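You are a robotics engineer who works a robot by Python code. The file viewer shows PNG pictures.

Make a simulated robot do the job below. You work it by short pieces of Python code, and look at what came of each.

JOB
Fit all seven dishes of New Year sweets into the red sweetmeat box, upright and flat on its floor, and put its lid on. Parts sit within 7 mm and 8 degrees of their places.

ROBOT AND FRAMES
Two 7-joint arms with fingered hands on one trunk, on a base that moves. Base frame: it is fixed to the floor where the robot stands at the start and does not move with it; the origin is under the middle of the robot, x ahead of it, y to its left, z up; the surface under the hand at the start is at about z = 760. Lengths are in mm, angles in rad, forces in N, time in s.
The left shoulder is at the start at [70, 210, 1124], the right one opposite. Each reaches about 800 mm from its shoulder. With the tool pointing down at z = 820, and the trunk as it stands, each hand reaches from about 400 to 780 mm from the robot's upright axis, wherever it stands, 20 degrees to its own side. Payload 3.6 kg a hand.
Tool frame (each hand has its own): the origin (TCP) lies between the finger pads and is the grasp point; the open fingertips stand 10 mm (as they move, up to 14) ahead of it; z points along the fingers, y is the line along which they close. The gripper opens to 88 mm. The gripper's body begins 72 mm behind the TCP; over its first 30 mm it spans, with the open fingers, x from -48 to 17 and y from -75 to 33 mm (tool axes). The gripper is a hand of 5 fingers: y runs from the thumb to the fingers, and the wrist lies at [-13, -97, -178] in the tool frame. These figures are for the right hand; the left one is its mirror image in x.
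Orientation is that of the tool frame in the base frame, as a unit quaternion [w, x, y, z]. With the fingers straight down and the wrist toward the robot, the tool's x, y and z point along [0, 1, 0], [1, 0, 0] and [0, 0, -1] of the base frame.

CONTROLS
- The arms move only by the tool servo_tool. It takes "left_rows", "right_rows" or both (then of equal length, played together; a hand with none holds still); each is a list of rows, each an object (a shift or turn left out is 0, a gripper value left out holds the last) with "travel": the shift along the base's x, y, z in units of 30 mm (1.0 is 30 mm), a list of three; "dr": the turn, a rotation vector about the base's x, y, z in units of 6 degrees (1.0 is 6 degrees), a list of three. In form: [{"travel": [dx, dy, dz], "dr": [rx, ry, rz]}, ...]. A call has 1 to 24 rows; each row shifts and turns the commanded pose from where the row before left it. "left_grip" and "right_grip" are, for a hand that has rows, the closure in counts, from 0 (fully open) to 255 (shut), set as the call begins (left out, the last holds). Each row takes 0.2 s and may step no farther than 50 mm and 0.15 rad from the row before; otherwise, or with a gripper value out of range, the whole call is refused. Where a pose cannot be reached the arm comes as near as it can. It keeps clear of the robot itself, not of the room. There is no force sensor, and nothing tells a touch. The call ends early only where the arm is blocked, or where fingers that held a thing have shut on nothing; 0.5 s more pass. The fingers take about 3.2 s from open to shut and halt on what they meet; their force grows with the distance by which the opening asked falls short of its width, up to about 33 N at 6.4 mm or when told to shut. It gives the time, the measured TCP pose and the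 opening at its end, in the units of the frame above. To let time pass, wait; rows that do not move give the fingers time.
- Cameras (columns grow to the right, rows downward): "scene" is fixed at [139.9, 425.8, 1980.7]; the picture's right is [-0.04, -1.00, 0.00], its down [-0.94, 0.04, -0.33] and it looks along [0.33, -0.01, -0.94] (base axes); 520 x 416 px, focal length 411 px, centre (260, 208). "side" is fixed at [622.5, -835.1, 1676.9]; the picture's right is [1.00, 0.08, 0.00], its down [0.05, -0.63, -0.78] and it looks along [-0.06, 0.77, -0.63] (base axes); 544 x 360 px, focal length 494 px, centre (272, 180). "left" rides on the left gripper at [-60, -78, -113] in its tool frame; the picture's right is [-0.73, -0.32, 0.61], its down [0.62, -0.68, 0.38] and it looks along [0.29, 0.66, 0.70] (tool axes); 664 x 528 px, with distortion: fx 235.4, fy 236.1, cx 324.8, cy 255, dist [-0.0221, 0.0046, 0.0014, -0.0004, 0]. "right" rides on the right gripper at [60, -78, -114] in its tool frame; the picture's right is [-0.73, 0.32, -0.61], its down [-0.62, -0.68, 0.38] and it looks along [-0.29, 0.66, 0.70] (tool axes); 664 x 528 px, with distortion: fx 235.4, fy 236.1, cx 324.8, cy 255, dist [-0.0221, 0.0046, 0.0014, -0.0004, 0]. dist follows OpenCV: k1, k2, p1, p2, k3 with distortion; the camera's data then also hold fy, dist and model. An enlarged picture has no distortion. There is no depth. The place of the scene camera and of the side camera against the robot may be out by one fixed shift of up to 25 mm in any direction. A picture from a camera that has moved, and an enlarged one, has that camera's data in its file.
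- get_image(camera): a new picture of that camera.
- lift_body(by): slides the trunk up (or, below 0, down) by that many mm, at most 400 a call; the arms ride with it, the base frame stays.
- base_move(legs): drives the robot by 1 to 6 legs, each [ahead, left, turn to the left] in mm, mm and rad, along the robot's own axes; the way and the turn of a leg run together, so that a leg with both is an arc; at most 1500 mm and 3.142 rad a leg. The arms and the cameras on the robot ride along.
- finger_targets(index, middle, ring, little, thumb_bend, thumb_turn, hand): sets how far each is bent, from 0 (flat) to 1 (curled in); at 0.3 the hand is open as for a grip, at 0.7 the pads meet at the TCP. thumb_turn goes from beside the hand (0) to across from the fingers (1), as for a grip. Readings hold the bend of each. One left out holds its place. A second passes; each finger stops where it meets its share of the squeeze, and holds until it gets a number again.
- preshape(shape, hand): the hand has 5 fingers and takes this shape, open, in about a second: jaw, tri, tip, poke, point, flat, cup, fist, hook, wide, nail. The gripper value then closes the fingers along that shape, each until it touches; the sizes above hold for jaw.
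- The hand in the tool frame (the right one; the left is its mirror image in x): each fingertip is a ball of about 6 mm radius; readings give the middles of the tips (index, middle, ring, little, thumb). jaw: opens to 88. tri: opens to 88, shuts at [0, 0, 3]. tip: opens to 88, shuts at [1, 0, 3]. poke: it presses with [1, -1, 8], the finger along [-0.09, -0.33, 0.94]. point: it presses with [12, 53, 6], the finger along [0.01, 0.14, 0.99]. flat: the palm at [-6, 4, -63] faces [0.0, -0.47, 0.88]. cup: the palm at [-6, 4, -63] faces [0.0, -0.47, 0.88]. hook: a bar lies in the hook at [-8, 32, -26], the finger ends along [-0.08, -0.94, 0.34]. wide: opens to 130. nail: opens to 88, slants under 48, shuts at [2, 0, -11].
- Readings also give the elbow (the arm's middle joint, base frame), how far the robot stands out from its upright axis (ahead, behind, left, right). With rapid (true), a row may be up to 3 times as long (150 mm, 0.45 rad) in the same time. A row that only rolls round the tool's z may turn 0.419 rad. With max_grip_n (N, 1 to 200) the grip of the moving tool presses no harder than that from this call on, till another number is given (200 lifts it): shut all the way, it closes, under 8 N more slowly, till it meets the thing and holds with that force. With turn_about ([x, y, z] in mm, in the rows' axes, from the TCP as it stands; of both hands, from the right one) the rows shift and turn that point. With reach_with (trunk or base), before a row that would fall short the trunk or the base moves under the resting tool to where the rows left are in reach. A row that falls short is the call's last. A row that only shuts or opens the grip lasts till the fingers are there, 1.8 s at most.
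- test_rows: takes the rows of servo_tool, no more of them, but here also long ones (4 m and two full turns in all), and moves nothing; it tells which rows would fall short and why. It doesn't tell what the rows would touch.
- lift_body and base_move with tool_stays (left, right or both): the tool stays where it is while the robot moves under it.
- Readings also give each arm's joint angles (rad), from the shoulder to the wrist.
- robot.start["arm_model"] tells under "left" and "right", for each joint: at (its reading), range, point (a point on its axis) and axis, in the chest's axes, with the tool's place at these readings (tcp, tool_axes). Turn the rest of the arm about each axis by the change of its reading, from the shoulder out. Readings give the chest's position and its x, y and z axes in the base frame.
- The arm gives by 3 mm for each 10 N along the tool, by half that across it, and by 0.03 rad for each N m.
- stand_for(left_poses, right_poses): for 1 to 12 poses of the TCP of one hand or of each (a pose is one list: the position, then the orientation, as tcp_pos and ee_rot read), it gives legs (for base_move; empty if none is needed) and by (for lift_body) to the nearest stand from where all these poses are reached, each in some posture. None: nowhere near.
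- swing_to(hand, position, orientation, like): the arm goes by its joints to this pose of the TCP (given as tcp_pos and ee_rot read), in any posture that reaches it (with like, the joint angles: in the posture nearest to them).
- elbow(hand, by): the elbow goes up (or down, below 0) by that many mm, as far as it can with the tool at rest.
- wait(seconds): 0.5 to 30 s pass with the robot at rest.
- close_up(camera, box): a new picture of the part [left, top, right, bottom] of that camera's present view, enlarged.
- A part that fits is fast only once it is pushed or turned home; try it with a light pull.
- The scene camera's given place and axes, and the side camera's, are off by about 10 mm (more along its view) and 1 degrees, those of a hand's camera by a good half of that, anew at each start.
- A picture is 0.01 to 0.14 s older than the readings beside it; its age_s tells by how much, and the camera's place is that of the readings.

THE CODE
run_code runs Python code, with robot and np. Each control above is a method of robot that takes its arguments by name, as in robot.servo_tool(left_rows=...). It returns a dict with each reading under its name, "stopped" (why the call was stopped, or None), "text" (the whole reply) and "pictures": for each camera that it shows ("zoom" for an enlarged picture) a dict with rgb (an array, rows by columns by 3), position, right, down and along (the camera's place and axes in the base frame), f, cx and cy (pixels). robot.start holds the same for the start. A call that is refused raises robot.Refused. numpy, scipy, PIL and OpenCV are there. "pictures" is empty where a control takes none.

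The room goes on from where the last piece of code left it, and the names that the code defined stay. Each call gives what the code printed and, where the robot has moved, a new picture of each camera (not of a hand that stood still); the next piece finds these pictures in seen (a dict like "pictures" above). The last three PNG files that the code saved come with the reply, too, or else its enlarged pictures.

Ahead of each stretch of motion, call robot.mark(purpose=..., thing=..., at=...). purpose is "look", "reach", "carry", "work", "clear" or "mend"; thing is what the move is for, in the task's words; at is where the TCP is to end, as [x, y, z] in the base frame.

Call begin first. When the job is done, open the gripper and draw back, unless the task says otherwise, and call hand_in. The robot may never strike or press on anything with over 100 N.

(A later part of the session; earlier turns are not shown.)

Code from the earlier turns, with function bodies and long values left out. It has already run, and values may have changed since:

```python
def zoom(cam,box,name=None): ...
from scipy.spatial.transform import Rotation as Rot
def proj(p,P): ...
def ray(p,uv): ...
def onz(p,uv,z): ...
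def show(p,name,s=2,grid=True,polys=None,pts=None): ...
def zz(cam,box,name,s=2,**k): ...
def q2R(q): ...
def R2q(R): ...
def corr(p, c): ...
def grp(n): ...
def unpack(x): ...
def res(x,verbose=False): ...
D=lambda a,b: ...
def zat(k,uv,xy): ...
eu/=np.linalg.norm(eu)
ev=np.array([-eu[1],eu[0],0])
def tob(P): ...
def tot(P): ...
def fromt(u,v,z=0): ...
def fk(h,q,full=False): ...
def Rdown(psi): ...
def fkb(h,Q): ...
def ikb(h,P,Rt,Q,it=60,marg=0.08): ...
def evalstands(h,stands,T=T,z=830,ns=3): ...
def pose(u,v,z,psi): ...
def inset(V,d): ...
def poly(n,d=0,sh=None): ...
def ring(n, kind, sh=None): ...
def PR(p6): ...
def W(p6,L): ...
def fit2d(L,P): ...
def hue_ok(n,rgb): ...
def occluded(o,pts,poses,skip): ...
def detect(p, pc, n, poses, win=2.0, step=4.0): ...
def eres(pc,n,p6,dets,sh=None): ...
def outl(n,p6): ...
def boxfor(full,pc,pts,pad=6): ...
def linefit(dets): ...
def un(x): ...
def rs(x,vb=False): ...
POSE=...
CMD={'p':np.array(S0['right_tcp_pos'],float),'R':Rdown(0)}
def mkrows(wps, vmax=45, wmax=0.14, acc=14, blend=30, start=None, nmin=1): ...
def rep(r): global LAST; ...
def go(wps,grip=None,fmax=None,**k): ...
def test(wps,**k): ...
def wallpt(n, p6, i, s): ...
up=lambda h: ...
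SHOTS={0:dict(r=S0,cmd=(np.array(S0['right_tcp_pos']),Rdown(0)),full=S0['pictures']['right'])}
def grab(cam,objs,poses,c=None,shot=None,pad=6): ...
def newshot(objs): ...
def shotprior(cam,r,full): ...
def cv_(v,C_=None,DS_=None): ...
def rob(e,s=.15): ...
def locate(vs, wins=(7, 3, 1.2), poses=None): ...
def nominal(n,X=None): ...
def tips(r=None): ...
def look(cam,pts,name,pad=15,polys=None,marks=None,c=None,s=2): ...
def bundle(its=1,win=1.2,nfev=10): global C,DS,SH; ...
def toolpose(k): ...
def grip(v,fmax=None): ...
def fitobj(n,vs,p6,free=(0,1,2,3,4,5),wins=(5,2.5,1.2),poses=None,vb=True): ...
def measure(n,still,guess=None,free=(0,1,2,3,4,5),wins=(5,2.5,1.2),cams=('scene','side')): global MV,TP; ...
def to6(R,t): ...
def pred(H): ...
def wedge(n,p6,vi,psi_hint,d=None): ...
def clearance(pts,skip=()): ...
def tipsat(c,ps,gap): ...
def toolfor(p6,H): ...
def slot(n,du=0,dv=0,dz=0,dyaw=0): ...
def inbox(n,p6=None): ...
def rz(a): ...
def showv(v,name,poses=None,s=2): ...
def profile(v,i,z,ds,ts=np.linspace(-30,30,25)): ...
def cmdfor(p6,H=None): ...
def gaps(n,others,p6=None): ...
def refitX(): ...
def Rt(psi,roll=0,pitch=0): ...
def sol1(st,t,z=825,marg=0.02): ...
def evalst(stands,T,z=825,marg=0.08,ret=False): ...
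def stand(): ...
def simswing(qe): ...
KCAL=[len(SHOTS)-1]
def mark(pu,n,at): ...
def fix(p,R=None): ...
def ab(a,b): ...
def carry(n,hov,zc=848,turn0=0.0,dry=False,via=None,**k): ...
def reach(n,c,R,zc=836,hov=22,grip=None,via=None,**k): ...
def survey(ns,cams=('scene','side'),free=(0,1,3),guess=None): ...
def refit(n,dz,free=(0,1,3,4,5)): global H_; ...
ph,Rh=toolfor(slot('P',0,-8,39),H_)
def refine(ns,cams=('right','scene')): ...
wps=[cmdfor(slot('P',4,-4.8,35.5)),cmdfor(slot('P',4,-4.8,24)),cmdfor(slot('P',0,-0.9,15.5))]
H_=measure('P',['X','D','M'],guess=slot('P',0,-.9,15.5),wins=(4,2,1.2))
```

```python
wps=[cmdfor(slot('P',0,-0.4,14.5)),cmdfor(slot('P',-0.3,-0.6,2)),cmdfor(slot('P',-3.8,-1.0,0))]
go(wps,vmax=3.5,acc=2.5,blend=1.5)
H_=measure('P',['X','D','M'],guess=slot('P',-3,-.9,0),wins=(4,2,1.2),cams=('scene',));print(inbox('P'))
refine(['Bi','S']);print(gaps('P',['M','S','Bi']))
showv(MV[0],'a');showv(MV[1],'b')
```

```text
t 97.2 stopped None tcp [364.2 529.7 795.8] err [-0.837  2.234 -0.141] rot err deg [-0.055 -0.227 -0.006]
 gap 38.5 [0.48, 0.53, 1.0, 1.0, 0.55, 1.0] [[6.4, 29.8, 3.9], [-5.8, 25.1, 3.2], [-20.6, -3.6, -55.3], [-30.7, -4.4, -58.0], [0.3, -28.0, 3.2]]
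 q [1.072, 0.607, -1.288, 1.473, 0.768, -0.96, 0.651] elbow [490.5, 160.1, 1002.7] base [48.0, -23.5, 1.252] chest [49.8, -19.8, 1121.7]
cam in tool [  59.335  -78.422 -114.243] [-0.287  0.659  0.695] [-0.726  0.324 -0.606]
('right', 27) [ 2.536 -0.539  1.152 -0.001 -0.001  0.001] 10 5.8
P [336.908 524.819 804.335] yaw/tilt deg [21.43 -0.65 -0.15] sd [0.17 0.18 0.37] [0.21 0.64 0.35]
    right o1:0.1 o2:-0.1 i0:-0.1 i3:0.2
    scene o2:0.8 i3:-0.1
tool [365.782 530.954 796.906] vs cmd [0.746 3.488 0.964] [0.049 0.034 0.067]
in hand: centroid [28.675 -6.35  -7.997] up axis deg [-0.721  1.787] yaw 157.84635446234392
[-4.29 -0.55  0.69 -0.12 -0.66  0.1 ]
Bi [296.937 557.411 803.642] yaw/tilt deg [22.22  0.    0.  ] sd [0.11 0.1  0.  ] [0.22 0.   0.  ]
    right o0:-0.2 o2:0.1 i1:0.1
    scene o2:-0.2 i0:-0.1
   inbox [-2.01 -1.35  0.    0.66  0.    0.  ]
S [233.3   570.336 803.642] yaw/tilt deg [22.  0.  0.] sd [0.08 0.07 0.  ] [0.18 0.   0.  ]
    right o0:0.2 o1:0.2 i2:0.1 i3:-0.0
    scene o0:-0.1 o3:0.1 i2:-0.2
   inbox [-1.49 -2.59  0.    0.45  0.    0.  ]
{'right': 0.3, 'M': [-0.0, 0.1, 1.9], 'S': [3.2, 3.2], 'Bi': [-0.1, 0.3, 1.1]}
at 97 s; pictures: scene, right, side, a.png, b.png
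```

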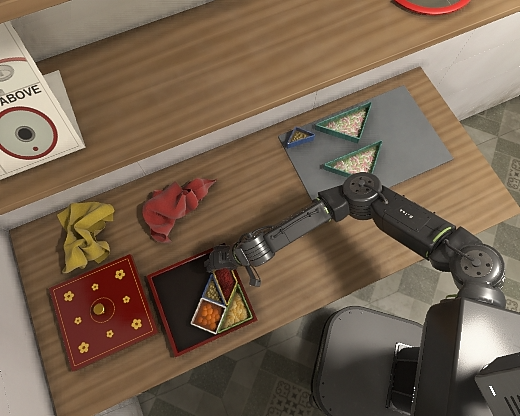

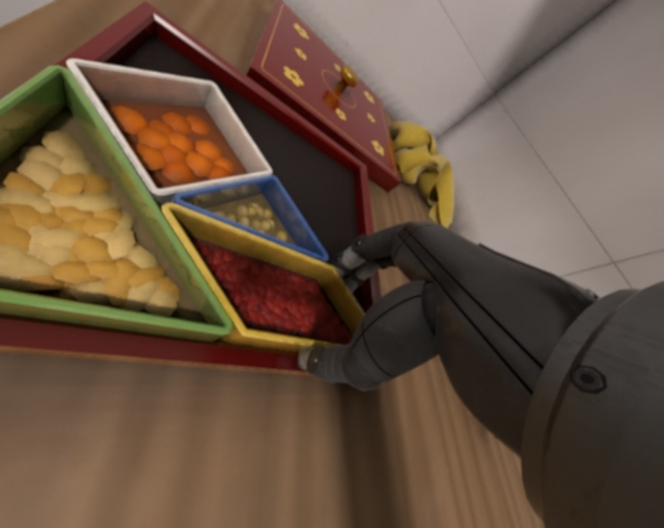

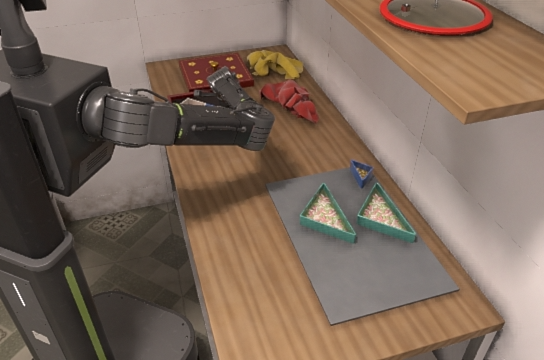

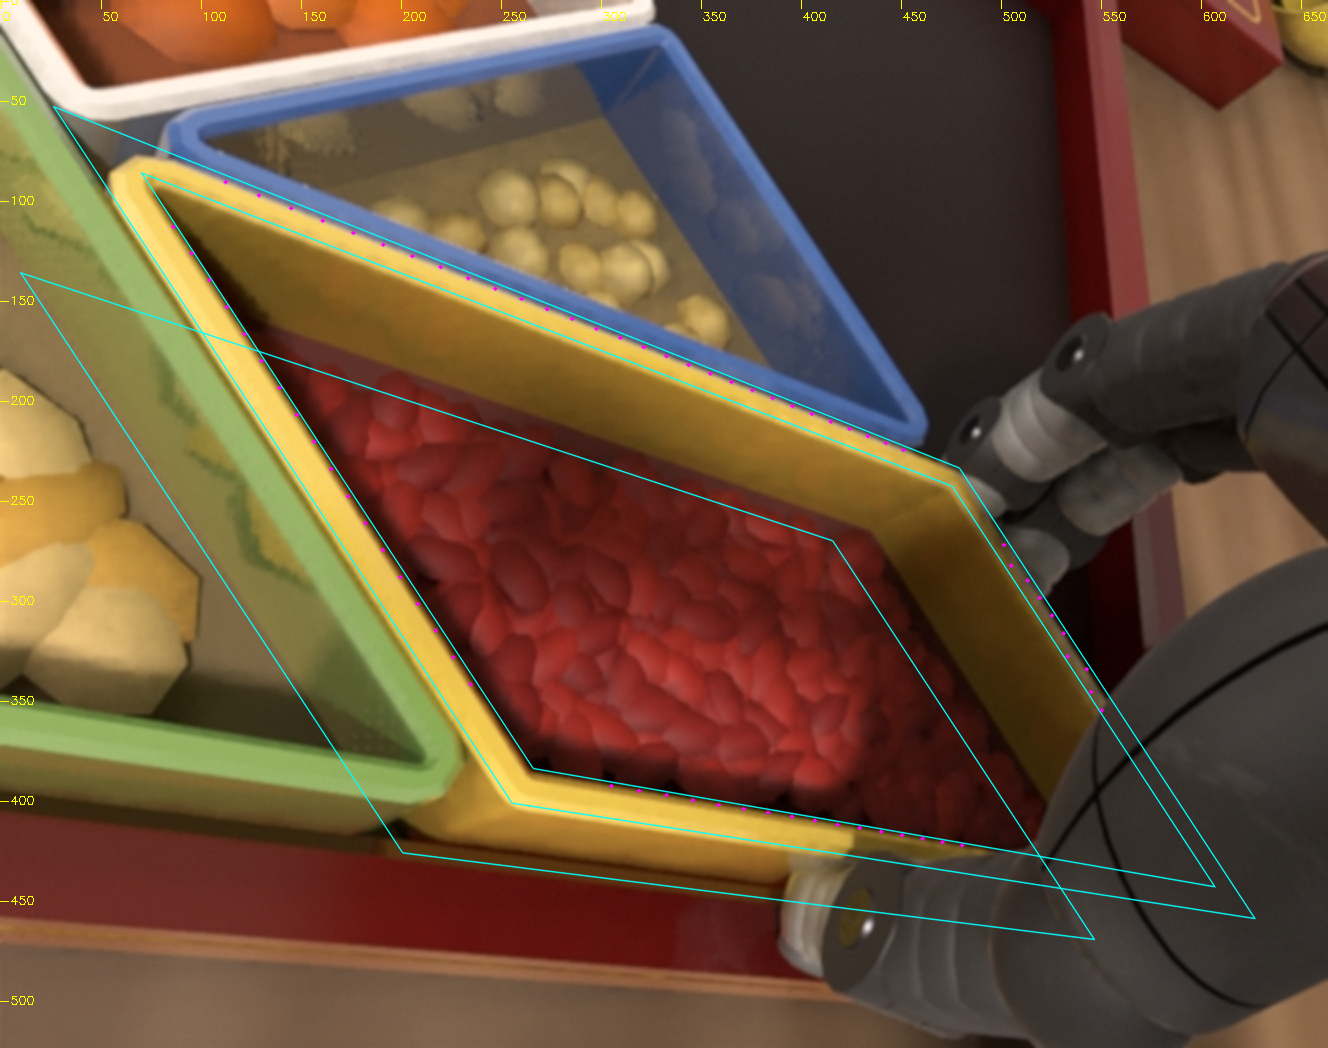

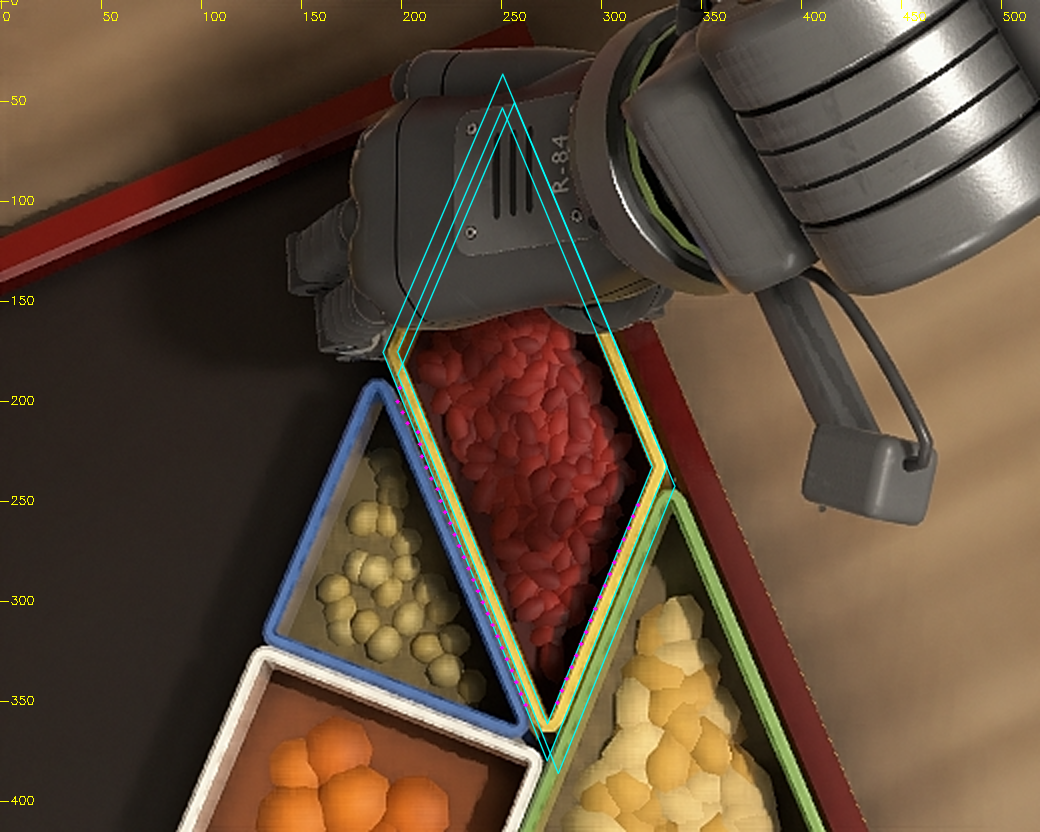

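```python
mark('clear','P',CMD['p']+up(40))
grip(88)
c,ps,w=wedge('Bo',POSE['Bo'],0,18,d=53);RB=Rt(ps,0)
print(w,clearance(tipsat(c,ps,64)),clearance(tipsat(c,ps,64),['Bo']))
if reach('Bo',c,RB,grip=68):
    survey(['X','M','S','Bi','P'])
    H_=measure('Bo',['Ll','Lf'],free=(0,1,3))
    look('scene',np.vstack(outl('X',POSE['X'])),'a',pad=3)
TT={'Bp':(834,-20,18),'Bq':(393,507,22.5),'Lp':(667,-157,23),'Lq':(487,515,112.5),'Fp':(805,-197,23),'Fq':(548,444,22.5,0,-8),'mid':(600,250,20),'mid2':(600,60,50),'mid3':(680,120,23)}
st=[(36,v,50.3,1122) for v in range(-40,180,20)]
for z in (797,845): print(np.c_[np.array(st)[:,1],evalst(st,TT,z=z,marg=.1).round()])
print(evalst([(36,70,50.3,1122)],TT,z=840,ret=True).round(2))
```

```text
t 98.8 stopped None tcp [363.1 528.8 796.1] err [-1.937  1.334  0.159] rot err deg [-0.055 -0.113  0.11 ]
 gap 59.3 [0.44, 0.43, 0.95, 0.97, 0.43, 0.99] [[7.7, 35.0, 3.8], [-6.5, 34.0, 2.4], [-21.0, -6.7, -46.6], [-31.2, -6.9, -51.9], [-0.2, -35.9, 3.3]]
 q [1.068, 0.607, -1.288, 1.475, 0.768, -0.958, 0.651] elbow [489.0, 158.4, 1000.6] base [47.9, -23.6, 1.252] chest [49.6, -20.2, 1121.7]
43.90663761154807 [('Bo', 11.8), ('Bo', 6.4), ('Bo', 9.3)] [('Lf', 84.9), ('Lf', 73.4), ('Lf', 66.7)]
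every row is in reach
t 102.8 stopped None tcp [781.1 288.  821.7] err [-1.382  0.953 -0.133] rot err deg [ 0.208 -0.097  0.249]
 gap 65.3 [0.4, 0.41, 0.95, 0.96, 0.41, 0.99] [[6.7, 38.3, 3.9], [-7.2, 38.2, 2.9], [-21.0, -6.7, -46.6], [-31.2, -6.9, -51.9], [0.1, -38.6, 2.4]]
 q [0.934, 1.346, -1.178, 1.271, 1.103, -0.756, 0.686] elbow [576.8, -30.4, 1076.9] base [48.0, -23.6, 1.252] chest [51.7, -22.3, 1124.0]
X [284.83  593.502 785.707] yaw/tilt deg [21.57  0.    0.  ] sd [0.07 0.07 0.  ] [0.04 0.   0.  ]
    scene o0:-0.0 o2:-0.0 o3:0.0
    side o0:0.0 o1:0.1 o2:-1.8 o3:0.1
M [242.621 497.267 803.642] yaw/tilt deg [21.49  0.    0.  ] sd [0.16 0.15 0.  ] [0.14 0.   0.  ]
    scene o1:0.0 i2:-0.0
    side 
S [233.021 570.379 803.642] yaw/tilt deg [21.97  0.    0.  ] sd [0.1  0.08 0.  ] [0.22 0.   0.  ]
    scene o0:0.0 o3:0.4 i2:-0.1
    side o0:0.3 o1:0.1 i3:0.1
Bi [296.803 557.7   803.642] yaw/tilt deg [22.02  0.    0.  ] sd [0.12 0.12 0.  ] [0.27 0.   0.  ]
    scene o2:-0.2 i0:-0.0
    side o0:-0.1 o2:0.2 i1:0.3
P [336.411 525.184 803.642] yaw/tilt deg [21.48  0.    0.  ] sd [0.18 0.08 0.  ] [0.1 0.  0. ]
    scene o1:-0.2 o2:0.3 i3:0.1
    side o1:0.2 o2:-0.0 i0:0.1
M [-1.36 -0.69  0.   -0.09  0.    0.  ] a,b [-1.45  0.47] {'near': -0.4, 'right': 0.3, 'S': [-0.5, 0.1, 0.9], 'Bi': [6.1], 'P': [-0.4, -0.4, 1.4]}
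S [-1.72 -2.45  0.    0.4   0.    0.  ] a,b [-2.95 -0.52] {'near': 1.0, 'M': [-0.5, 0.1, 0.9], 'Bi': [0.2, 0.2, 0.3, 2.5], 'P': [2.9, 2.9]}
Bi [-2.03 -1.06  0.    0.45  0.    0.  ] a,b [-2.18  0.69] {'M': [6.1], 'S': [0.2, 0.2, 0.3, 2.5], 'P': [-0.1, 0.4, 0.7, 2.4]}
P [-4.63 -0.06  0.   -0.1   0.    0.  ] a,b [-3.32  3.23] {'right': 0.9, 'M': [-0.4, -0.4, 1.4], 'S': [2.9, 2.9], 'Bi': [-0.1, 0.4, 0.7, 2.4]}
cam in tool [  60.085  -76.742 -114.378] [-0.291  0.656  0.696] [-0.727  0.321 -0.606]
('right', 28) [ 0.376 -0.481 -0.32   0.    -0.    -0.001] 3 0.1
Bo [781.163 282.288 799.833] yaw/tilt deg [17.38  0.    0.  ] sd [0.05 0.1  0.  ] [0.12 0.   0.  ]
    right o1:-0.4 o2:0.3 i0:-0.3 b0:0.2
    scene o2:0.1 i0:0.0 b0:-0.1
    side o2:-0.2 i0:0.1 i1:-0.1 b0:0.1 b1:0.3
tool [781.447 288.979 822.639] vs cmd [-1.035  1.932  0.806] [ 0.282 -0.048  0.137]
in hand: centroid [-5.022 -4.6   22.773] up axis deg [0.186 0.217] yaw 112.56136905960314
[[-40.   0.   9.   0.  39.   0.   0.   0.   0.   0.]
 [-20.   0.   0.   0.  25.   0.   0.   0.   0.   0.]
 [  0.   0.   0.   0.  10.   0.   0.   0.   0.   0.]
 [ 20.   0.   0.   0.   0.   0.   0.   0.   0.   0.]
 [ 40.   0.   0.   0.   0.   0.   0.   0.   0.   0.]
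 [ 60.   0.   0.   0.   0.   0.   0.   0.   0.   0.]
 [ 80.   0.   0.   0.   0.   0.   0.   0.   0.   0.]
 [100.   0.   0.   0.   0.   0.   0.   0.   0.   0.]
 [120.   0.   0.   0.   0.   0.   0.   0.   0.   0.]
 [140.   0.   0.   0.   0.   4.   0.   0.   0.   0.]
 [160.   0.   0.   0.   0.  12.   0.   0.   0.   0.]]
[[-40.   0.   2.   0.  31.   0.   0.   0.   0.   0.]
 [-20.   0.   0.   0.  16.   0.   0.   0.   0.   0.]
 [  0.   0.   0.   0.   2.   0.   0.   0.   0.   0.]
 [ 20.   0.   0.   0.   0.   0.   0.   0.   0.   0.]
 [ 40.   0.   0.   0.   0.   0.   0.   0.   0.   0.]
 [ 60.   0.   0.   0.   0.   0.   0.   0.   0.   0.]
 [ 80.   0.   0.   0.   0.   0.   0.   0.   0.   0.]
 [100.   0.   0.   0.   0.   0.   0.   0.   0.   0.]
 [120.   0.   0.   0.   0.   0.   0.   0.   0.   0.]
 [140.   0.   0.   0.   0.   0.   0.   0.   0.   0.]
 [160.   0.   0.   0.   0.   0.   0.   0.   0.   0.]]
[[ 0.88  1.56 -1.23  1.27  1.41 -0.63  0.42  0.  ]
 [ 1.72  0.05 -2.12  1.44  1.15 -1.29  2.04  0.  ]
 [ 1.43  2.24 -1.87  1.86  1.42 -0.52  0.17  0.  ]
 [ 1.21  0.4  -1.24  1.09  1.51 -1.   -0.54  0.  ]
 [ 1.22  1.8  -1.77  1.09  2.29 -0.55 -0.58  0.  ]
 [ 1.53  0.51 -1.9   1.58  0.72 -1.33  1.82  0.  ]
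 [ 1.25  1.17 -1.54  2.04  0.68 -1.33  1.55  0.  ]
 [ 0.84  1.91 -1.4   2.2   0.92 -0.45  0.76  0.  ]
 [ 0.93  1.57 -1.27  1.98  0.8  -0.93  1.21  0.  ]]
at 103 s; pictures: scene, right, side, a.png
```

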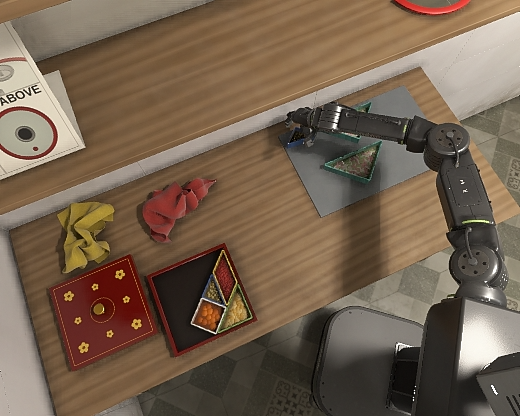

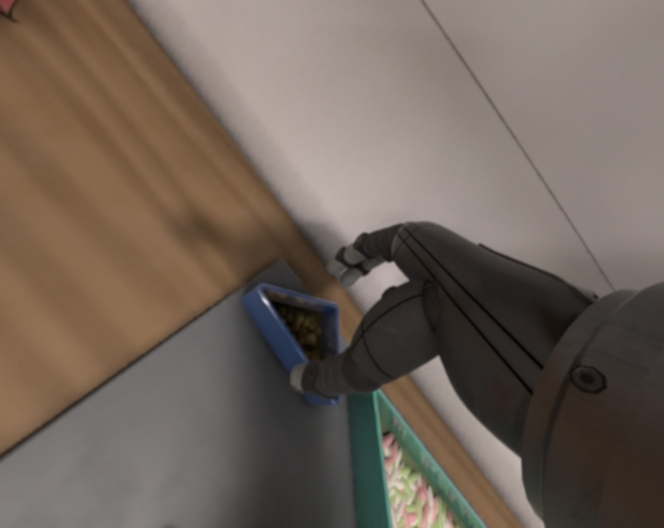

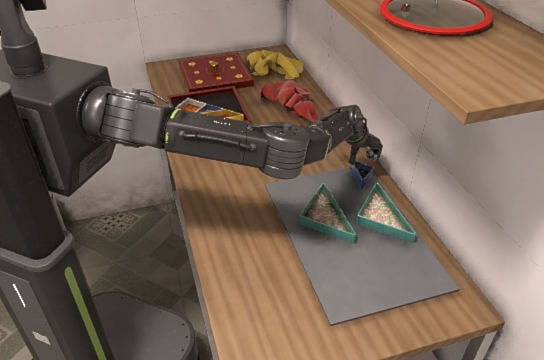

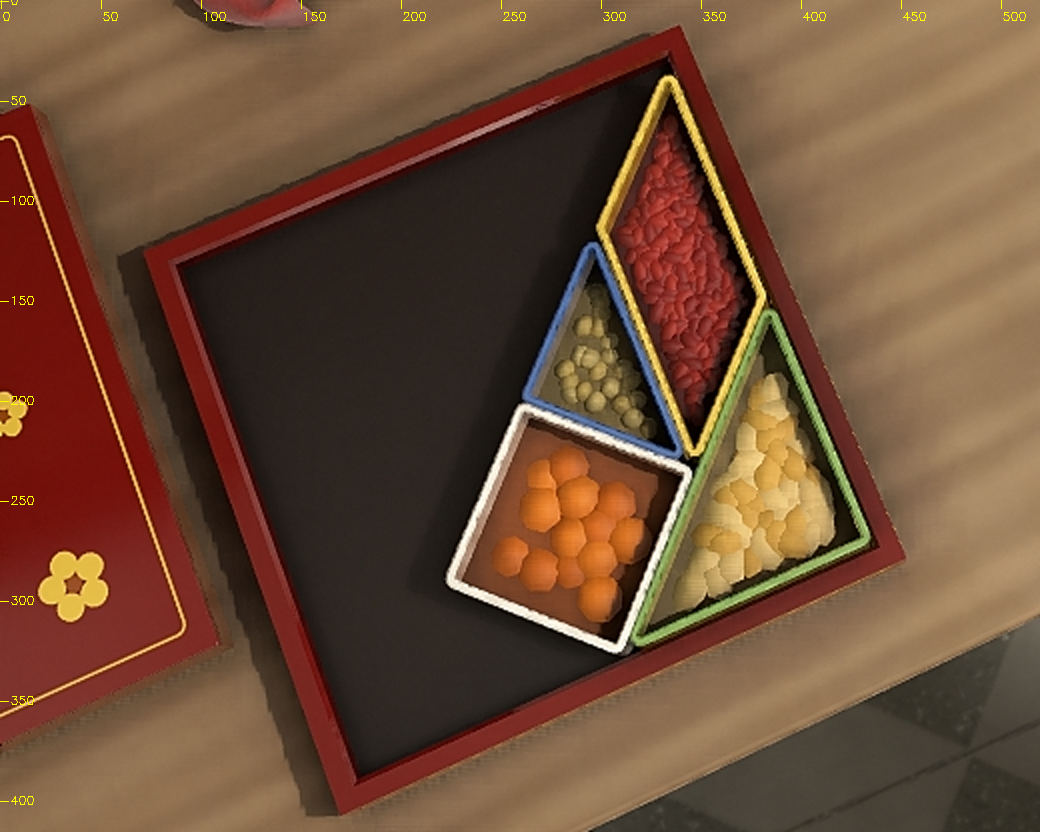

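```python
POSE['M']=np.array([242.8,496.85,803.642,POSE['X'][3]-0.001,0,0])
c,ps,w=wedge('Bo',POSE['Bo'],0,18,d=53.5);RB=Rt(ps,0)
go([fix(c+up(12),RB),fix(c-up(6))],vmax=12,acc=7,blend=5)
grip(255,fmax=15)
H_=measure('Bo',['Ll','Lf'])
assert 30<LAST['right_finger_gap']<46
mark('carry','Bo',toolfor(slot('Bo',-1.2,-3.8),H_)[0])
p=CMD['p'].copy();go([(p+up(28),None),(p+up(52)+60*ev-80*eu,None)],vmax=35,acc=10,blend=14)
H_=measure('Bo',[],guess=pred(H_),wins=(6,3,1.2))
def basev(dv,du=0,turn=0,**k):
    th=np.radians(stand()[2]);r=robot.base_move(legs=[[float(du*np.cos(th)+dv*np.sin(th)),float(-du*np.sin(th)+dv*np.cos(th)),float(turn)]],**k)
    CMD['p']=np.array(r['right_tcp_pos']);CMD['R']=q2R(r['right_ee_rot']);rep(r);print(stand(),r['text'][-40:])
assert abs(H_[1][2]+6)<3
basev(110,-2)
```

```text
t 104.0 stopped None tcp [781.3 285.6 794.1] err [-2.428  0.67   1.073] rot err deg [-0.029  0.099  0.206]
 gap 65.3 [0.4, 0.41, 0.95, 0.96, 0.41, 0.99] [[6.7, 38.3, 3.9], [-7.2, 38.2, 2.9], [-21.0, -6.7, -46.6], [-31.2, -6.9, -51.9], [0.1, -38.6, 2.4]]
 q [0.892, 1.307, -1.19, 1.216, 1.091, -0.702, 0.691] elbow [574.2, -26.1, 1065.3] base [48.0, -23.6, 1.252] chest [51.8, -22.3, 1124.0]
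t 106.5 stopped None tcp [781.5 285.5 793.8] err [-2.228  0.57   0.773] rot err deg [-0.029  0.099  0.206]
 gap 34.8 [0.59, 0.53, 0.99, 1.0, 0.55, 1.0] [[8.2, 18.7, 3.5], [-8.2, 24.8, 3.3], [-21.0, -5.8, -51.7], [-30.0, -6.1, -57.1], [0.7, -28.8, 2.0]]
 q [0.892, 1.307, -1.192, 1.216, 1.091, -0.702, 0.693] elbow [574.2, -26.1, 1065.3] base [48.0, -23.6, 1.252] chest [51.8, -22.3, 1124.0]
cam in tool [  60.309  -77.957 -113.231] [-0.292  0.658  0.694] [-0.725  0.321 -0.609]
('right', 29) [ 1.264 -1.38   1.308 -0.    -0.    -0.001] 3 0.2
Bo [779.615 277.524 800.035] yaw/tilt deg [17.63 -0.3  -0.06] sd [0.07 0.15 0.16] [0.15 0.24 0.19]
    right o2:-0.2 i0:-0.3 b0:0.0
    scene o2:0.6 i0:0.1 b0:-0.2
    side o2:-0.0 i0:0.1 i1:0.1 b0:0.1 b1:-0.1
tool [782.986 286.795 793.632] vs cmd [-0.741  1.864  0.606] [ 0.04  -0.028  0.15 ]
in hand: centroid [-4.97  -8.551 -6.363] up axis deg [ 0.099 -0.024] yaw 112.2616498519878
t 108.4 stopped None tcp [685.2 313.9 844.7] err [-2.141  2.331 -0.327] rot err deg [-0.023 -0.157  0.207]
 gap 34.4 [0.59, 0.53, 1.0, 1.0, 0.55, 1.0] [[8.2, 18.7, 3.5], [-8.2, 24.8, 3.3], [-20.3, -4.4, -54.8], [-30.7, -5.4, -58.6], [0.7, -28.8, 2.0]]
 q [0.923, 1.384, -1.136, 1.665, 0.874, -0.99, 1.049] elbow [576.1, -42.9, 1081.7] base [48.0, -23.6, 1.252] chest [51.6, -22.3, 1124.0]
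cam in tool [  59.143  -77.487 -114.467] [-0.292  0.656  0.696] [-0.727  0.32  -0.607]
Bo [682.442 304.903 851.099] yaw/tilt deg [17.27  1.47 -1.19] sd [0.09 0.16 0.15] [0.18 0.28 0.28]
    right o2:-1.2 i0:-0.9 b0:1.3
    scene o2:0.1 i0:1.0 b0:-0.3
    side o2:0.1 i0:1.0 i1:-0.1 b1:0.1
tool [685.346 313.516 844.898] vs cmd [-1.995  1.947 -0.129] [ 0.089 -0.132 -0.026]
in hand: centroid [-4.792 -7.744 -6.177] up axis deg [-0.567 -1.913] yaw 112.45850328348007
t 110.3 stopped None tcp [641.1 415.2 846.1] err [0. 0. 0.] rot err deg [0. 0. 0.]
 gap 34.4 [0.59, 0.53, 1.0, 1.0, 0.55, 1.0] [[8.2, 18.7, 3.5], [-8.2, 24.8, 3.3], [-20.3, -4.4, -54.8], [-30.7, -5.4, -58.6], [0.7, -28.8, 2.0]]
 q [0.923, 1.386, -1.136, 1.665, 0.876, -0.99, 1.049] elbow [534.0, 60.9, 1083.1] base [8.6, 78.3, 1.257] chest [7.8, 79.6, 1124.4]
(np.float64(36.60173710408376), np.float64(69.75071928635244), np.float64(50.600421121993996), 1124.4)  0.3071, 0.0004], [0.0006, 0.0008, 1.0]]
at 110 s; pictures: scene, right, left, side, 472_zoom.png, 474_zoom.png, 476_zoom.png
```

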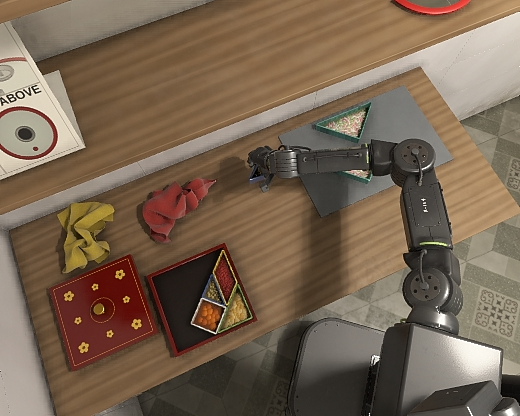

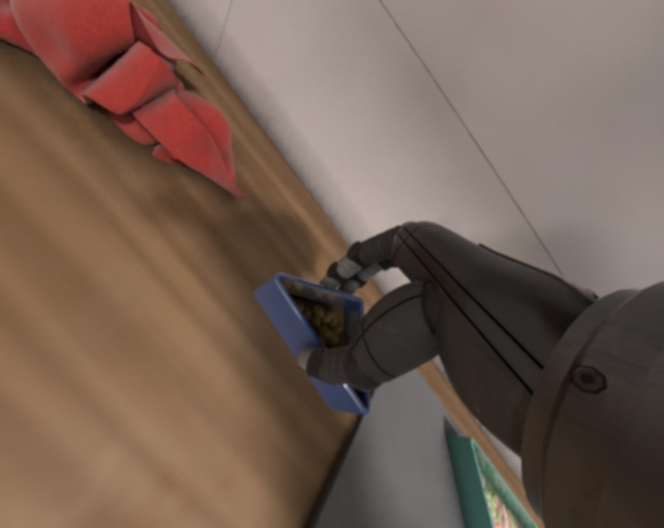

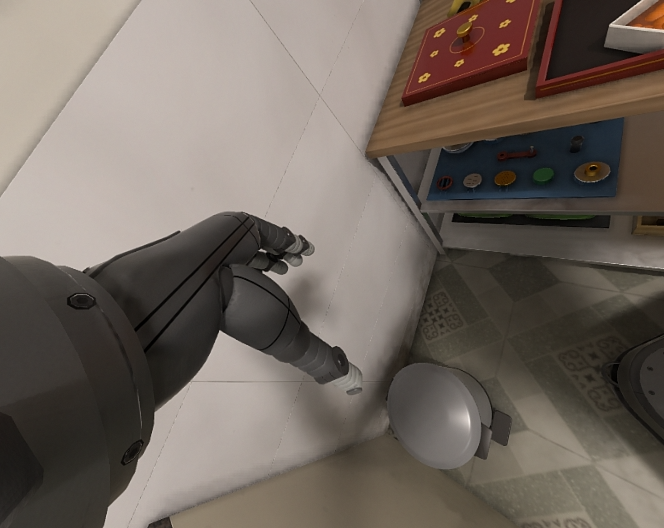

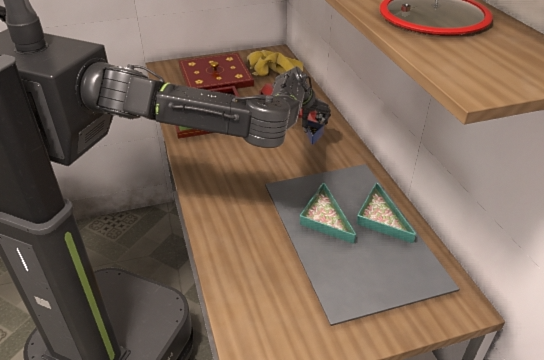

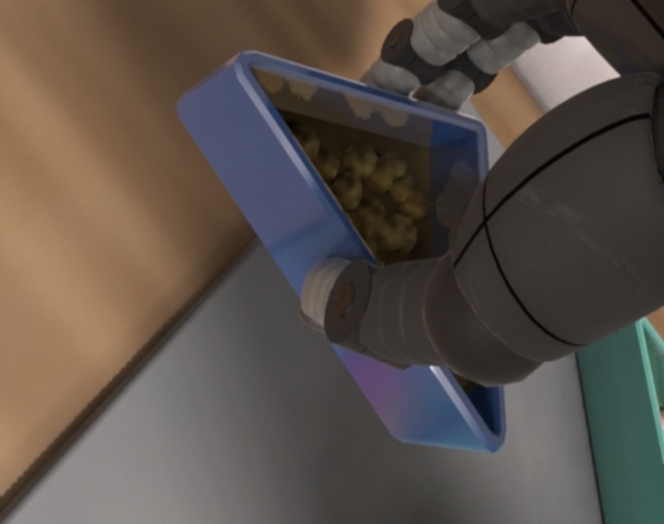

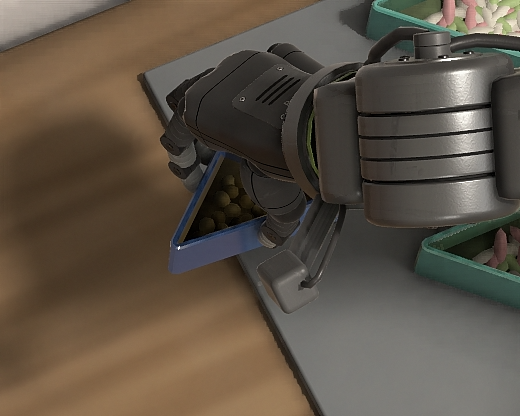

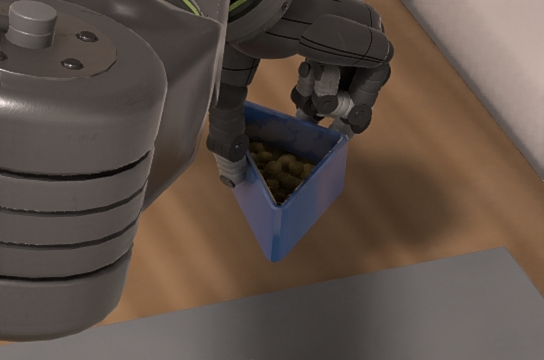

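```python
H_=(Rot.from_rotvec([0,0,np.radians(112.4)]).as_matrix()@np.diag([1.,-1,-1]),np.array([-4.9,-8.3,-6.2]))
ph,Rh=toolfor(slot('Bo',3,2,39),H_)
wps=[(np.r_[ph[:2],845],Rh),(ph,None)]
test(wps,vmax=45,acc=12,blend=15)
go(wps,vmax=45,acc=12,blend=15)
H_=measure('Bo',['X','D','S'],guess=pred(H_),wins=(6,3,1.2));print(inbox('Bo'),gaps('Bo',['M','S','Bi']));KCAL.append(len(SHOTS)-1)
showv(MV[0],'a');showv(MV[1],'b')
```

```text
15 rows: every row is in reach
right fingertips at the last pose, as now bent (base frame): [[193.0, 641.0, 833.0], [209.0, 634.0, 833.0], [197.0, 605.0, 891.0], [203.0, 597.0, 895.0], [164.0, 603.0, 834.0]]
t 114.6 stopped None tcp [186.  623.7 835.4] err [ 1.937  0.516 -1.042] rot err deg [ 0.061 -0.15  -0.235]
 gap 34.2 [0.59, 0.54, 1.0, 1.0, 0.55, 1.0] [[6.2, 17.9, 3.1], [-6.8, 24.4, 3.1], [-21.6, -4.4, -55.5], [-30.7, -5.4, -58.6], [0.8, -28.3, 3.1]]
 q [1.695, 0.075, -2.103, 1.44, 1.122, -1.295, 2.032] elbow [325.8, 376.3, 1151.4] base [8.6, 78.2, 1.257] chest [6.0, 80.5, 1124.3]
cam in tool [  60.902  -77.501 -114.468] [-0.291  0.657  0.696] [-0.725  0.323 -0.608]
('right', 31) [ 1.503 -0.568  1.117 -0.    -0.     0.001] 9 4.4
Bo [183.579 616.126 841.688] yaw/tilt deg [20.13  0.22 -0.6 ] sd [0.06 0.14 0.12] [0.13 0.23 0.3 ]
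    right o1:-0.1 o2:-0.3 i0:0.1 b0:0.1
    scene o2:0.1 i0:-0.2
    side o2:-2.0 i0:0.1 i1:0.2 b0:-1.9 b1:-0.1
tool [187.065 624.845 836.224] vs cmd [ 3.002  1.661 -0.217] [ 0.108 -0.144 -0.329]
in hand: centroid [-3.906 -8.523 -5.489] up axis deg [ 0.236 -0.404] yaw 113.50955929521109
[ 5.76  3.31 38.05 -1.44 -0.02 -0.64] {'near': 5.7, 'left': 3.0, 'S': [-0.4, 1.3]}
at 115 s; pictures: scene, right, side, a.png, b.png
```

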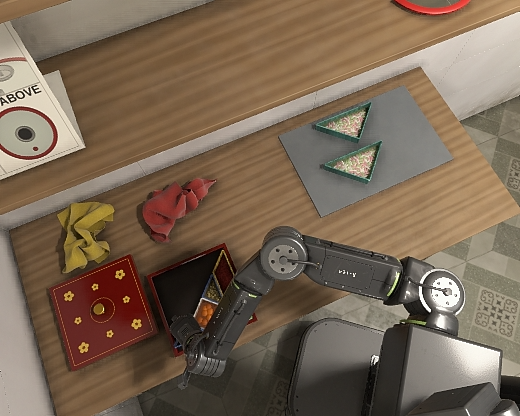

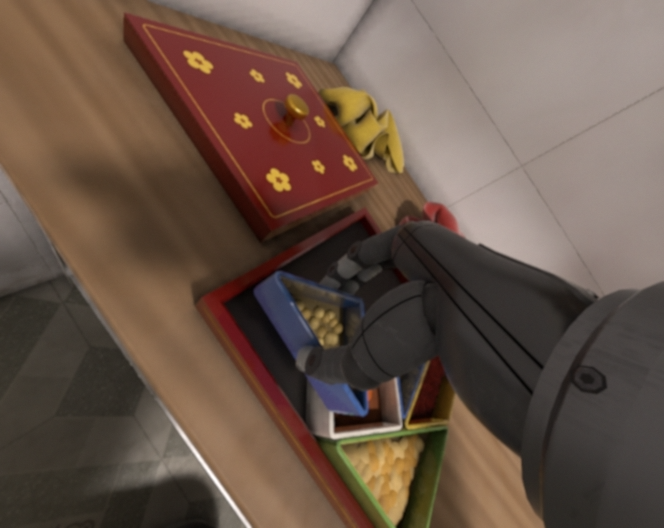

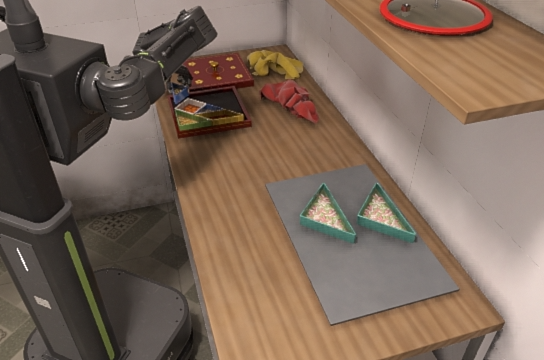

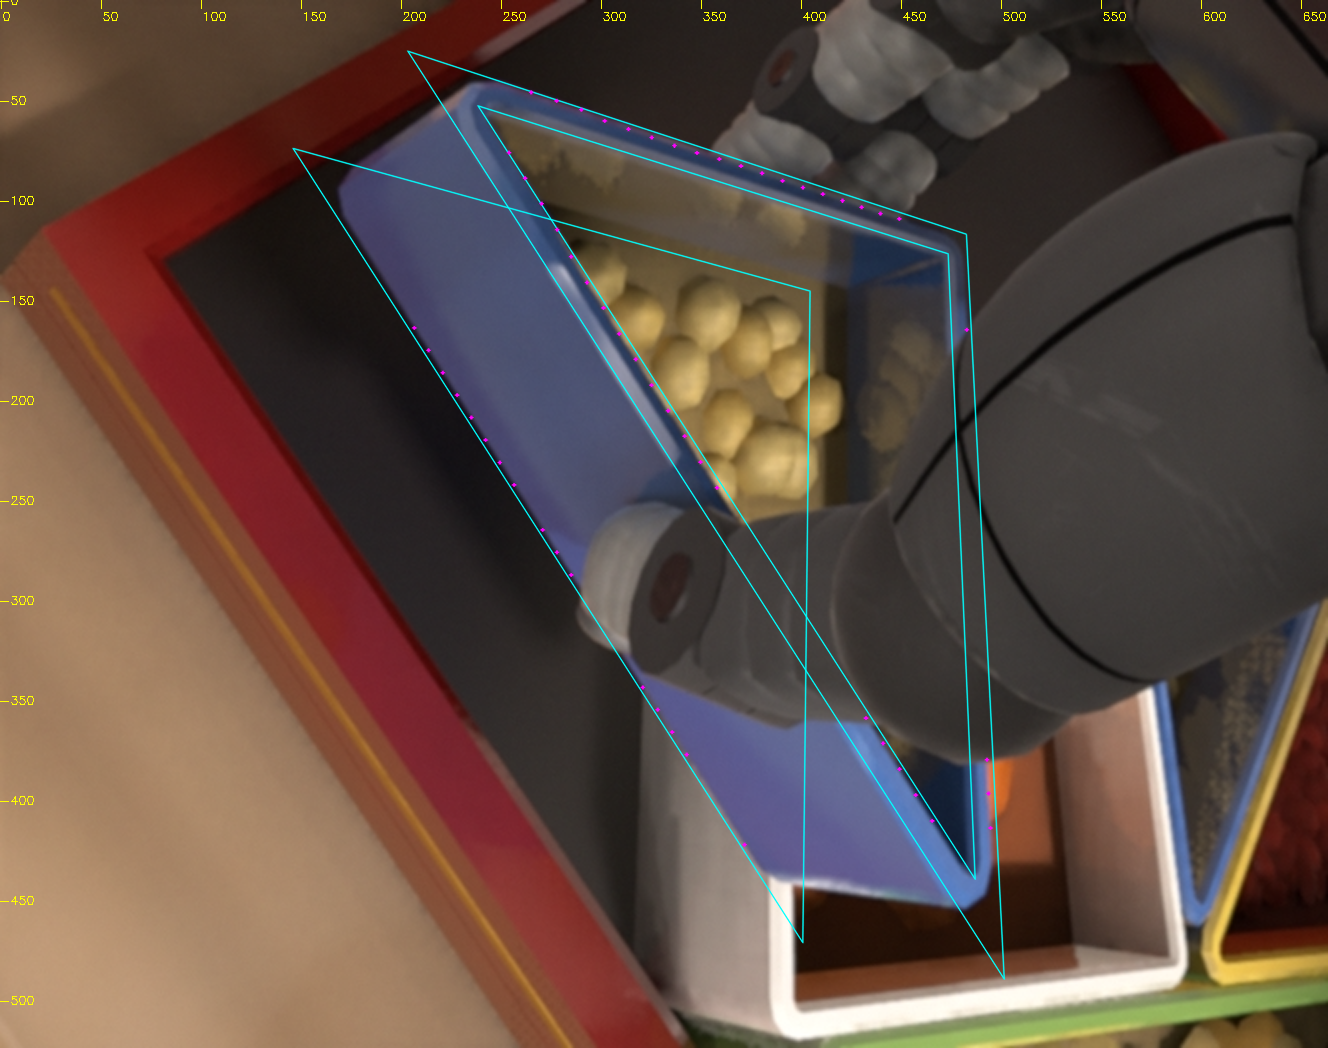

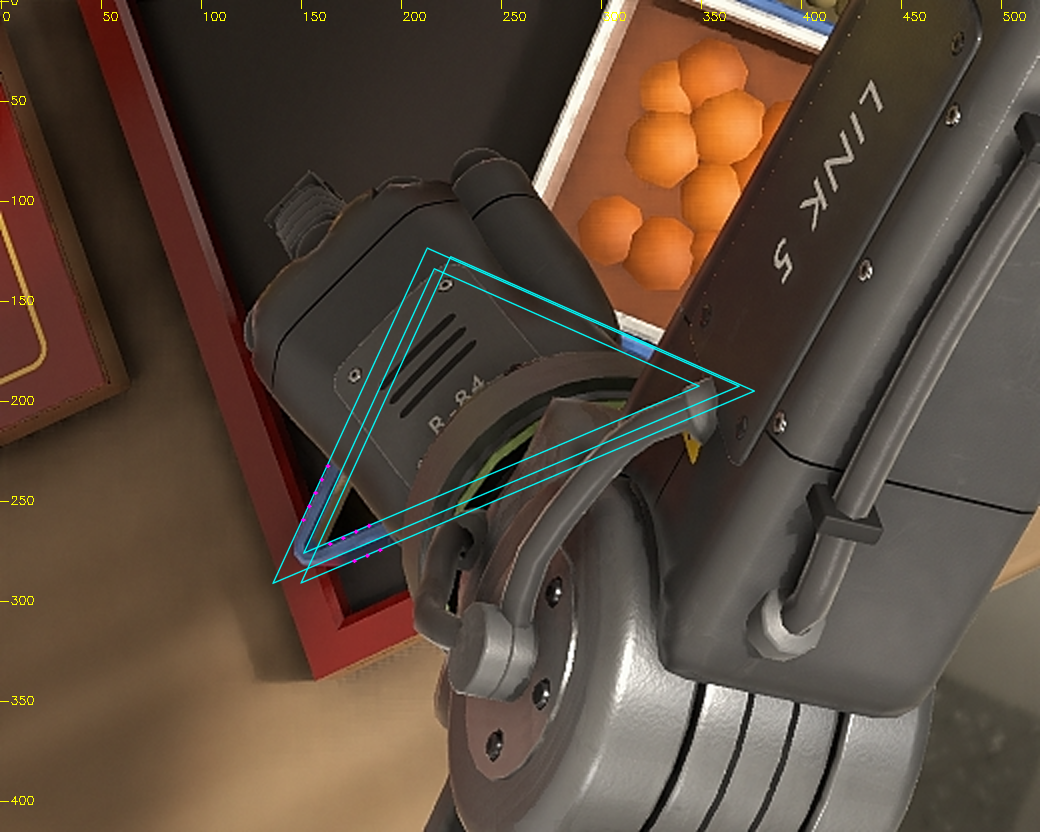

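```python
wps=[cmdfor(slot('Bo',0.5,4,36)),cmdfor(slot('Bo',1.2,2.3,15)),cmdfor(slot('Bo',0.6,0.8,2.5)),cmdfor(slot('Bo',-1.3,-4.1,-0.4))]
go(wps,vmax=7,acc=3,blend=2)
H_=measure('Bo',['X','D','S'],guess=slot('Bo',-1.2,-3.8,0),wins=(4,2,1.2));print(inbox('Bo'),gaps('Bo',['M','S']))
showv(MV[0],'a');showv(MV[2],'b')
```

```text
t 116.8 stopped None tcp [181.9 614.  797.7] err [ 1.958  0.238 -0.226] rot err deg [-0.044 -0.357  0.028]
 gap 33.7 [0.58, 0.53, 1.0, 1.0, 0.55, 1.0] [[7.7, 17.7, 3.4], [-6.8, 24.4, 3.1], [-21.6, -4.4, -55.5], [-30.7, -5.4, -58.6], [0.8, -28.3, 3.1]]
 q [1.62, 0.073, -2.131, 1.443, 1.04, -1.258, 2.073] elbow [320.1, 373.7, 1124.2] base [8.6, 78.2, 1.257] chest [5.8, 80.6, 1124.3]
cam in tool [  59.375  -77.766 -113.937] [-0.288  0.658  0.695] [-0.728  0.321 -0.606]
('right', 32) [ 0.421 -1.351  0.995  0.001  0.    -0.   ] 9 7.1
Bo [179.965 607.832 801.948] yaw/tilt deg [22.11 -2.19 -1.85] sd [0.11 0.19 0.17] [0.16 0.3  0.78]
    right o2:1.2 i0:1.1
    scene o2:-0.0 i0:-0.0
    side o2:-0.7 i0:-0.3 i1:0.5
tool [182.932 615.601 797.755] vs cmd [ 2.99   1.84  -0.171] [ 0.325 -0.332 -0.038]
in hand: centroid [-3.327 -7.622 -4.192] up axis deg [3.105 0.147] yaw 113.23773516862963
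[-0.65 -3.08 -1.69  0.54 -2.72 -0.91] {'near': -0.0, 'M': [10.6, 10.6], 'S': [-0.0, 0.1, 0.2, 2.6]}
at 117 s; pictures: scene, right, side, a.png, b.png
```

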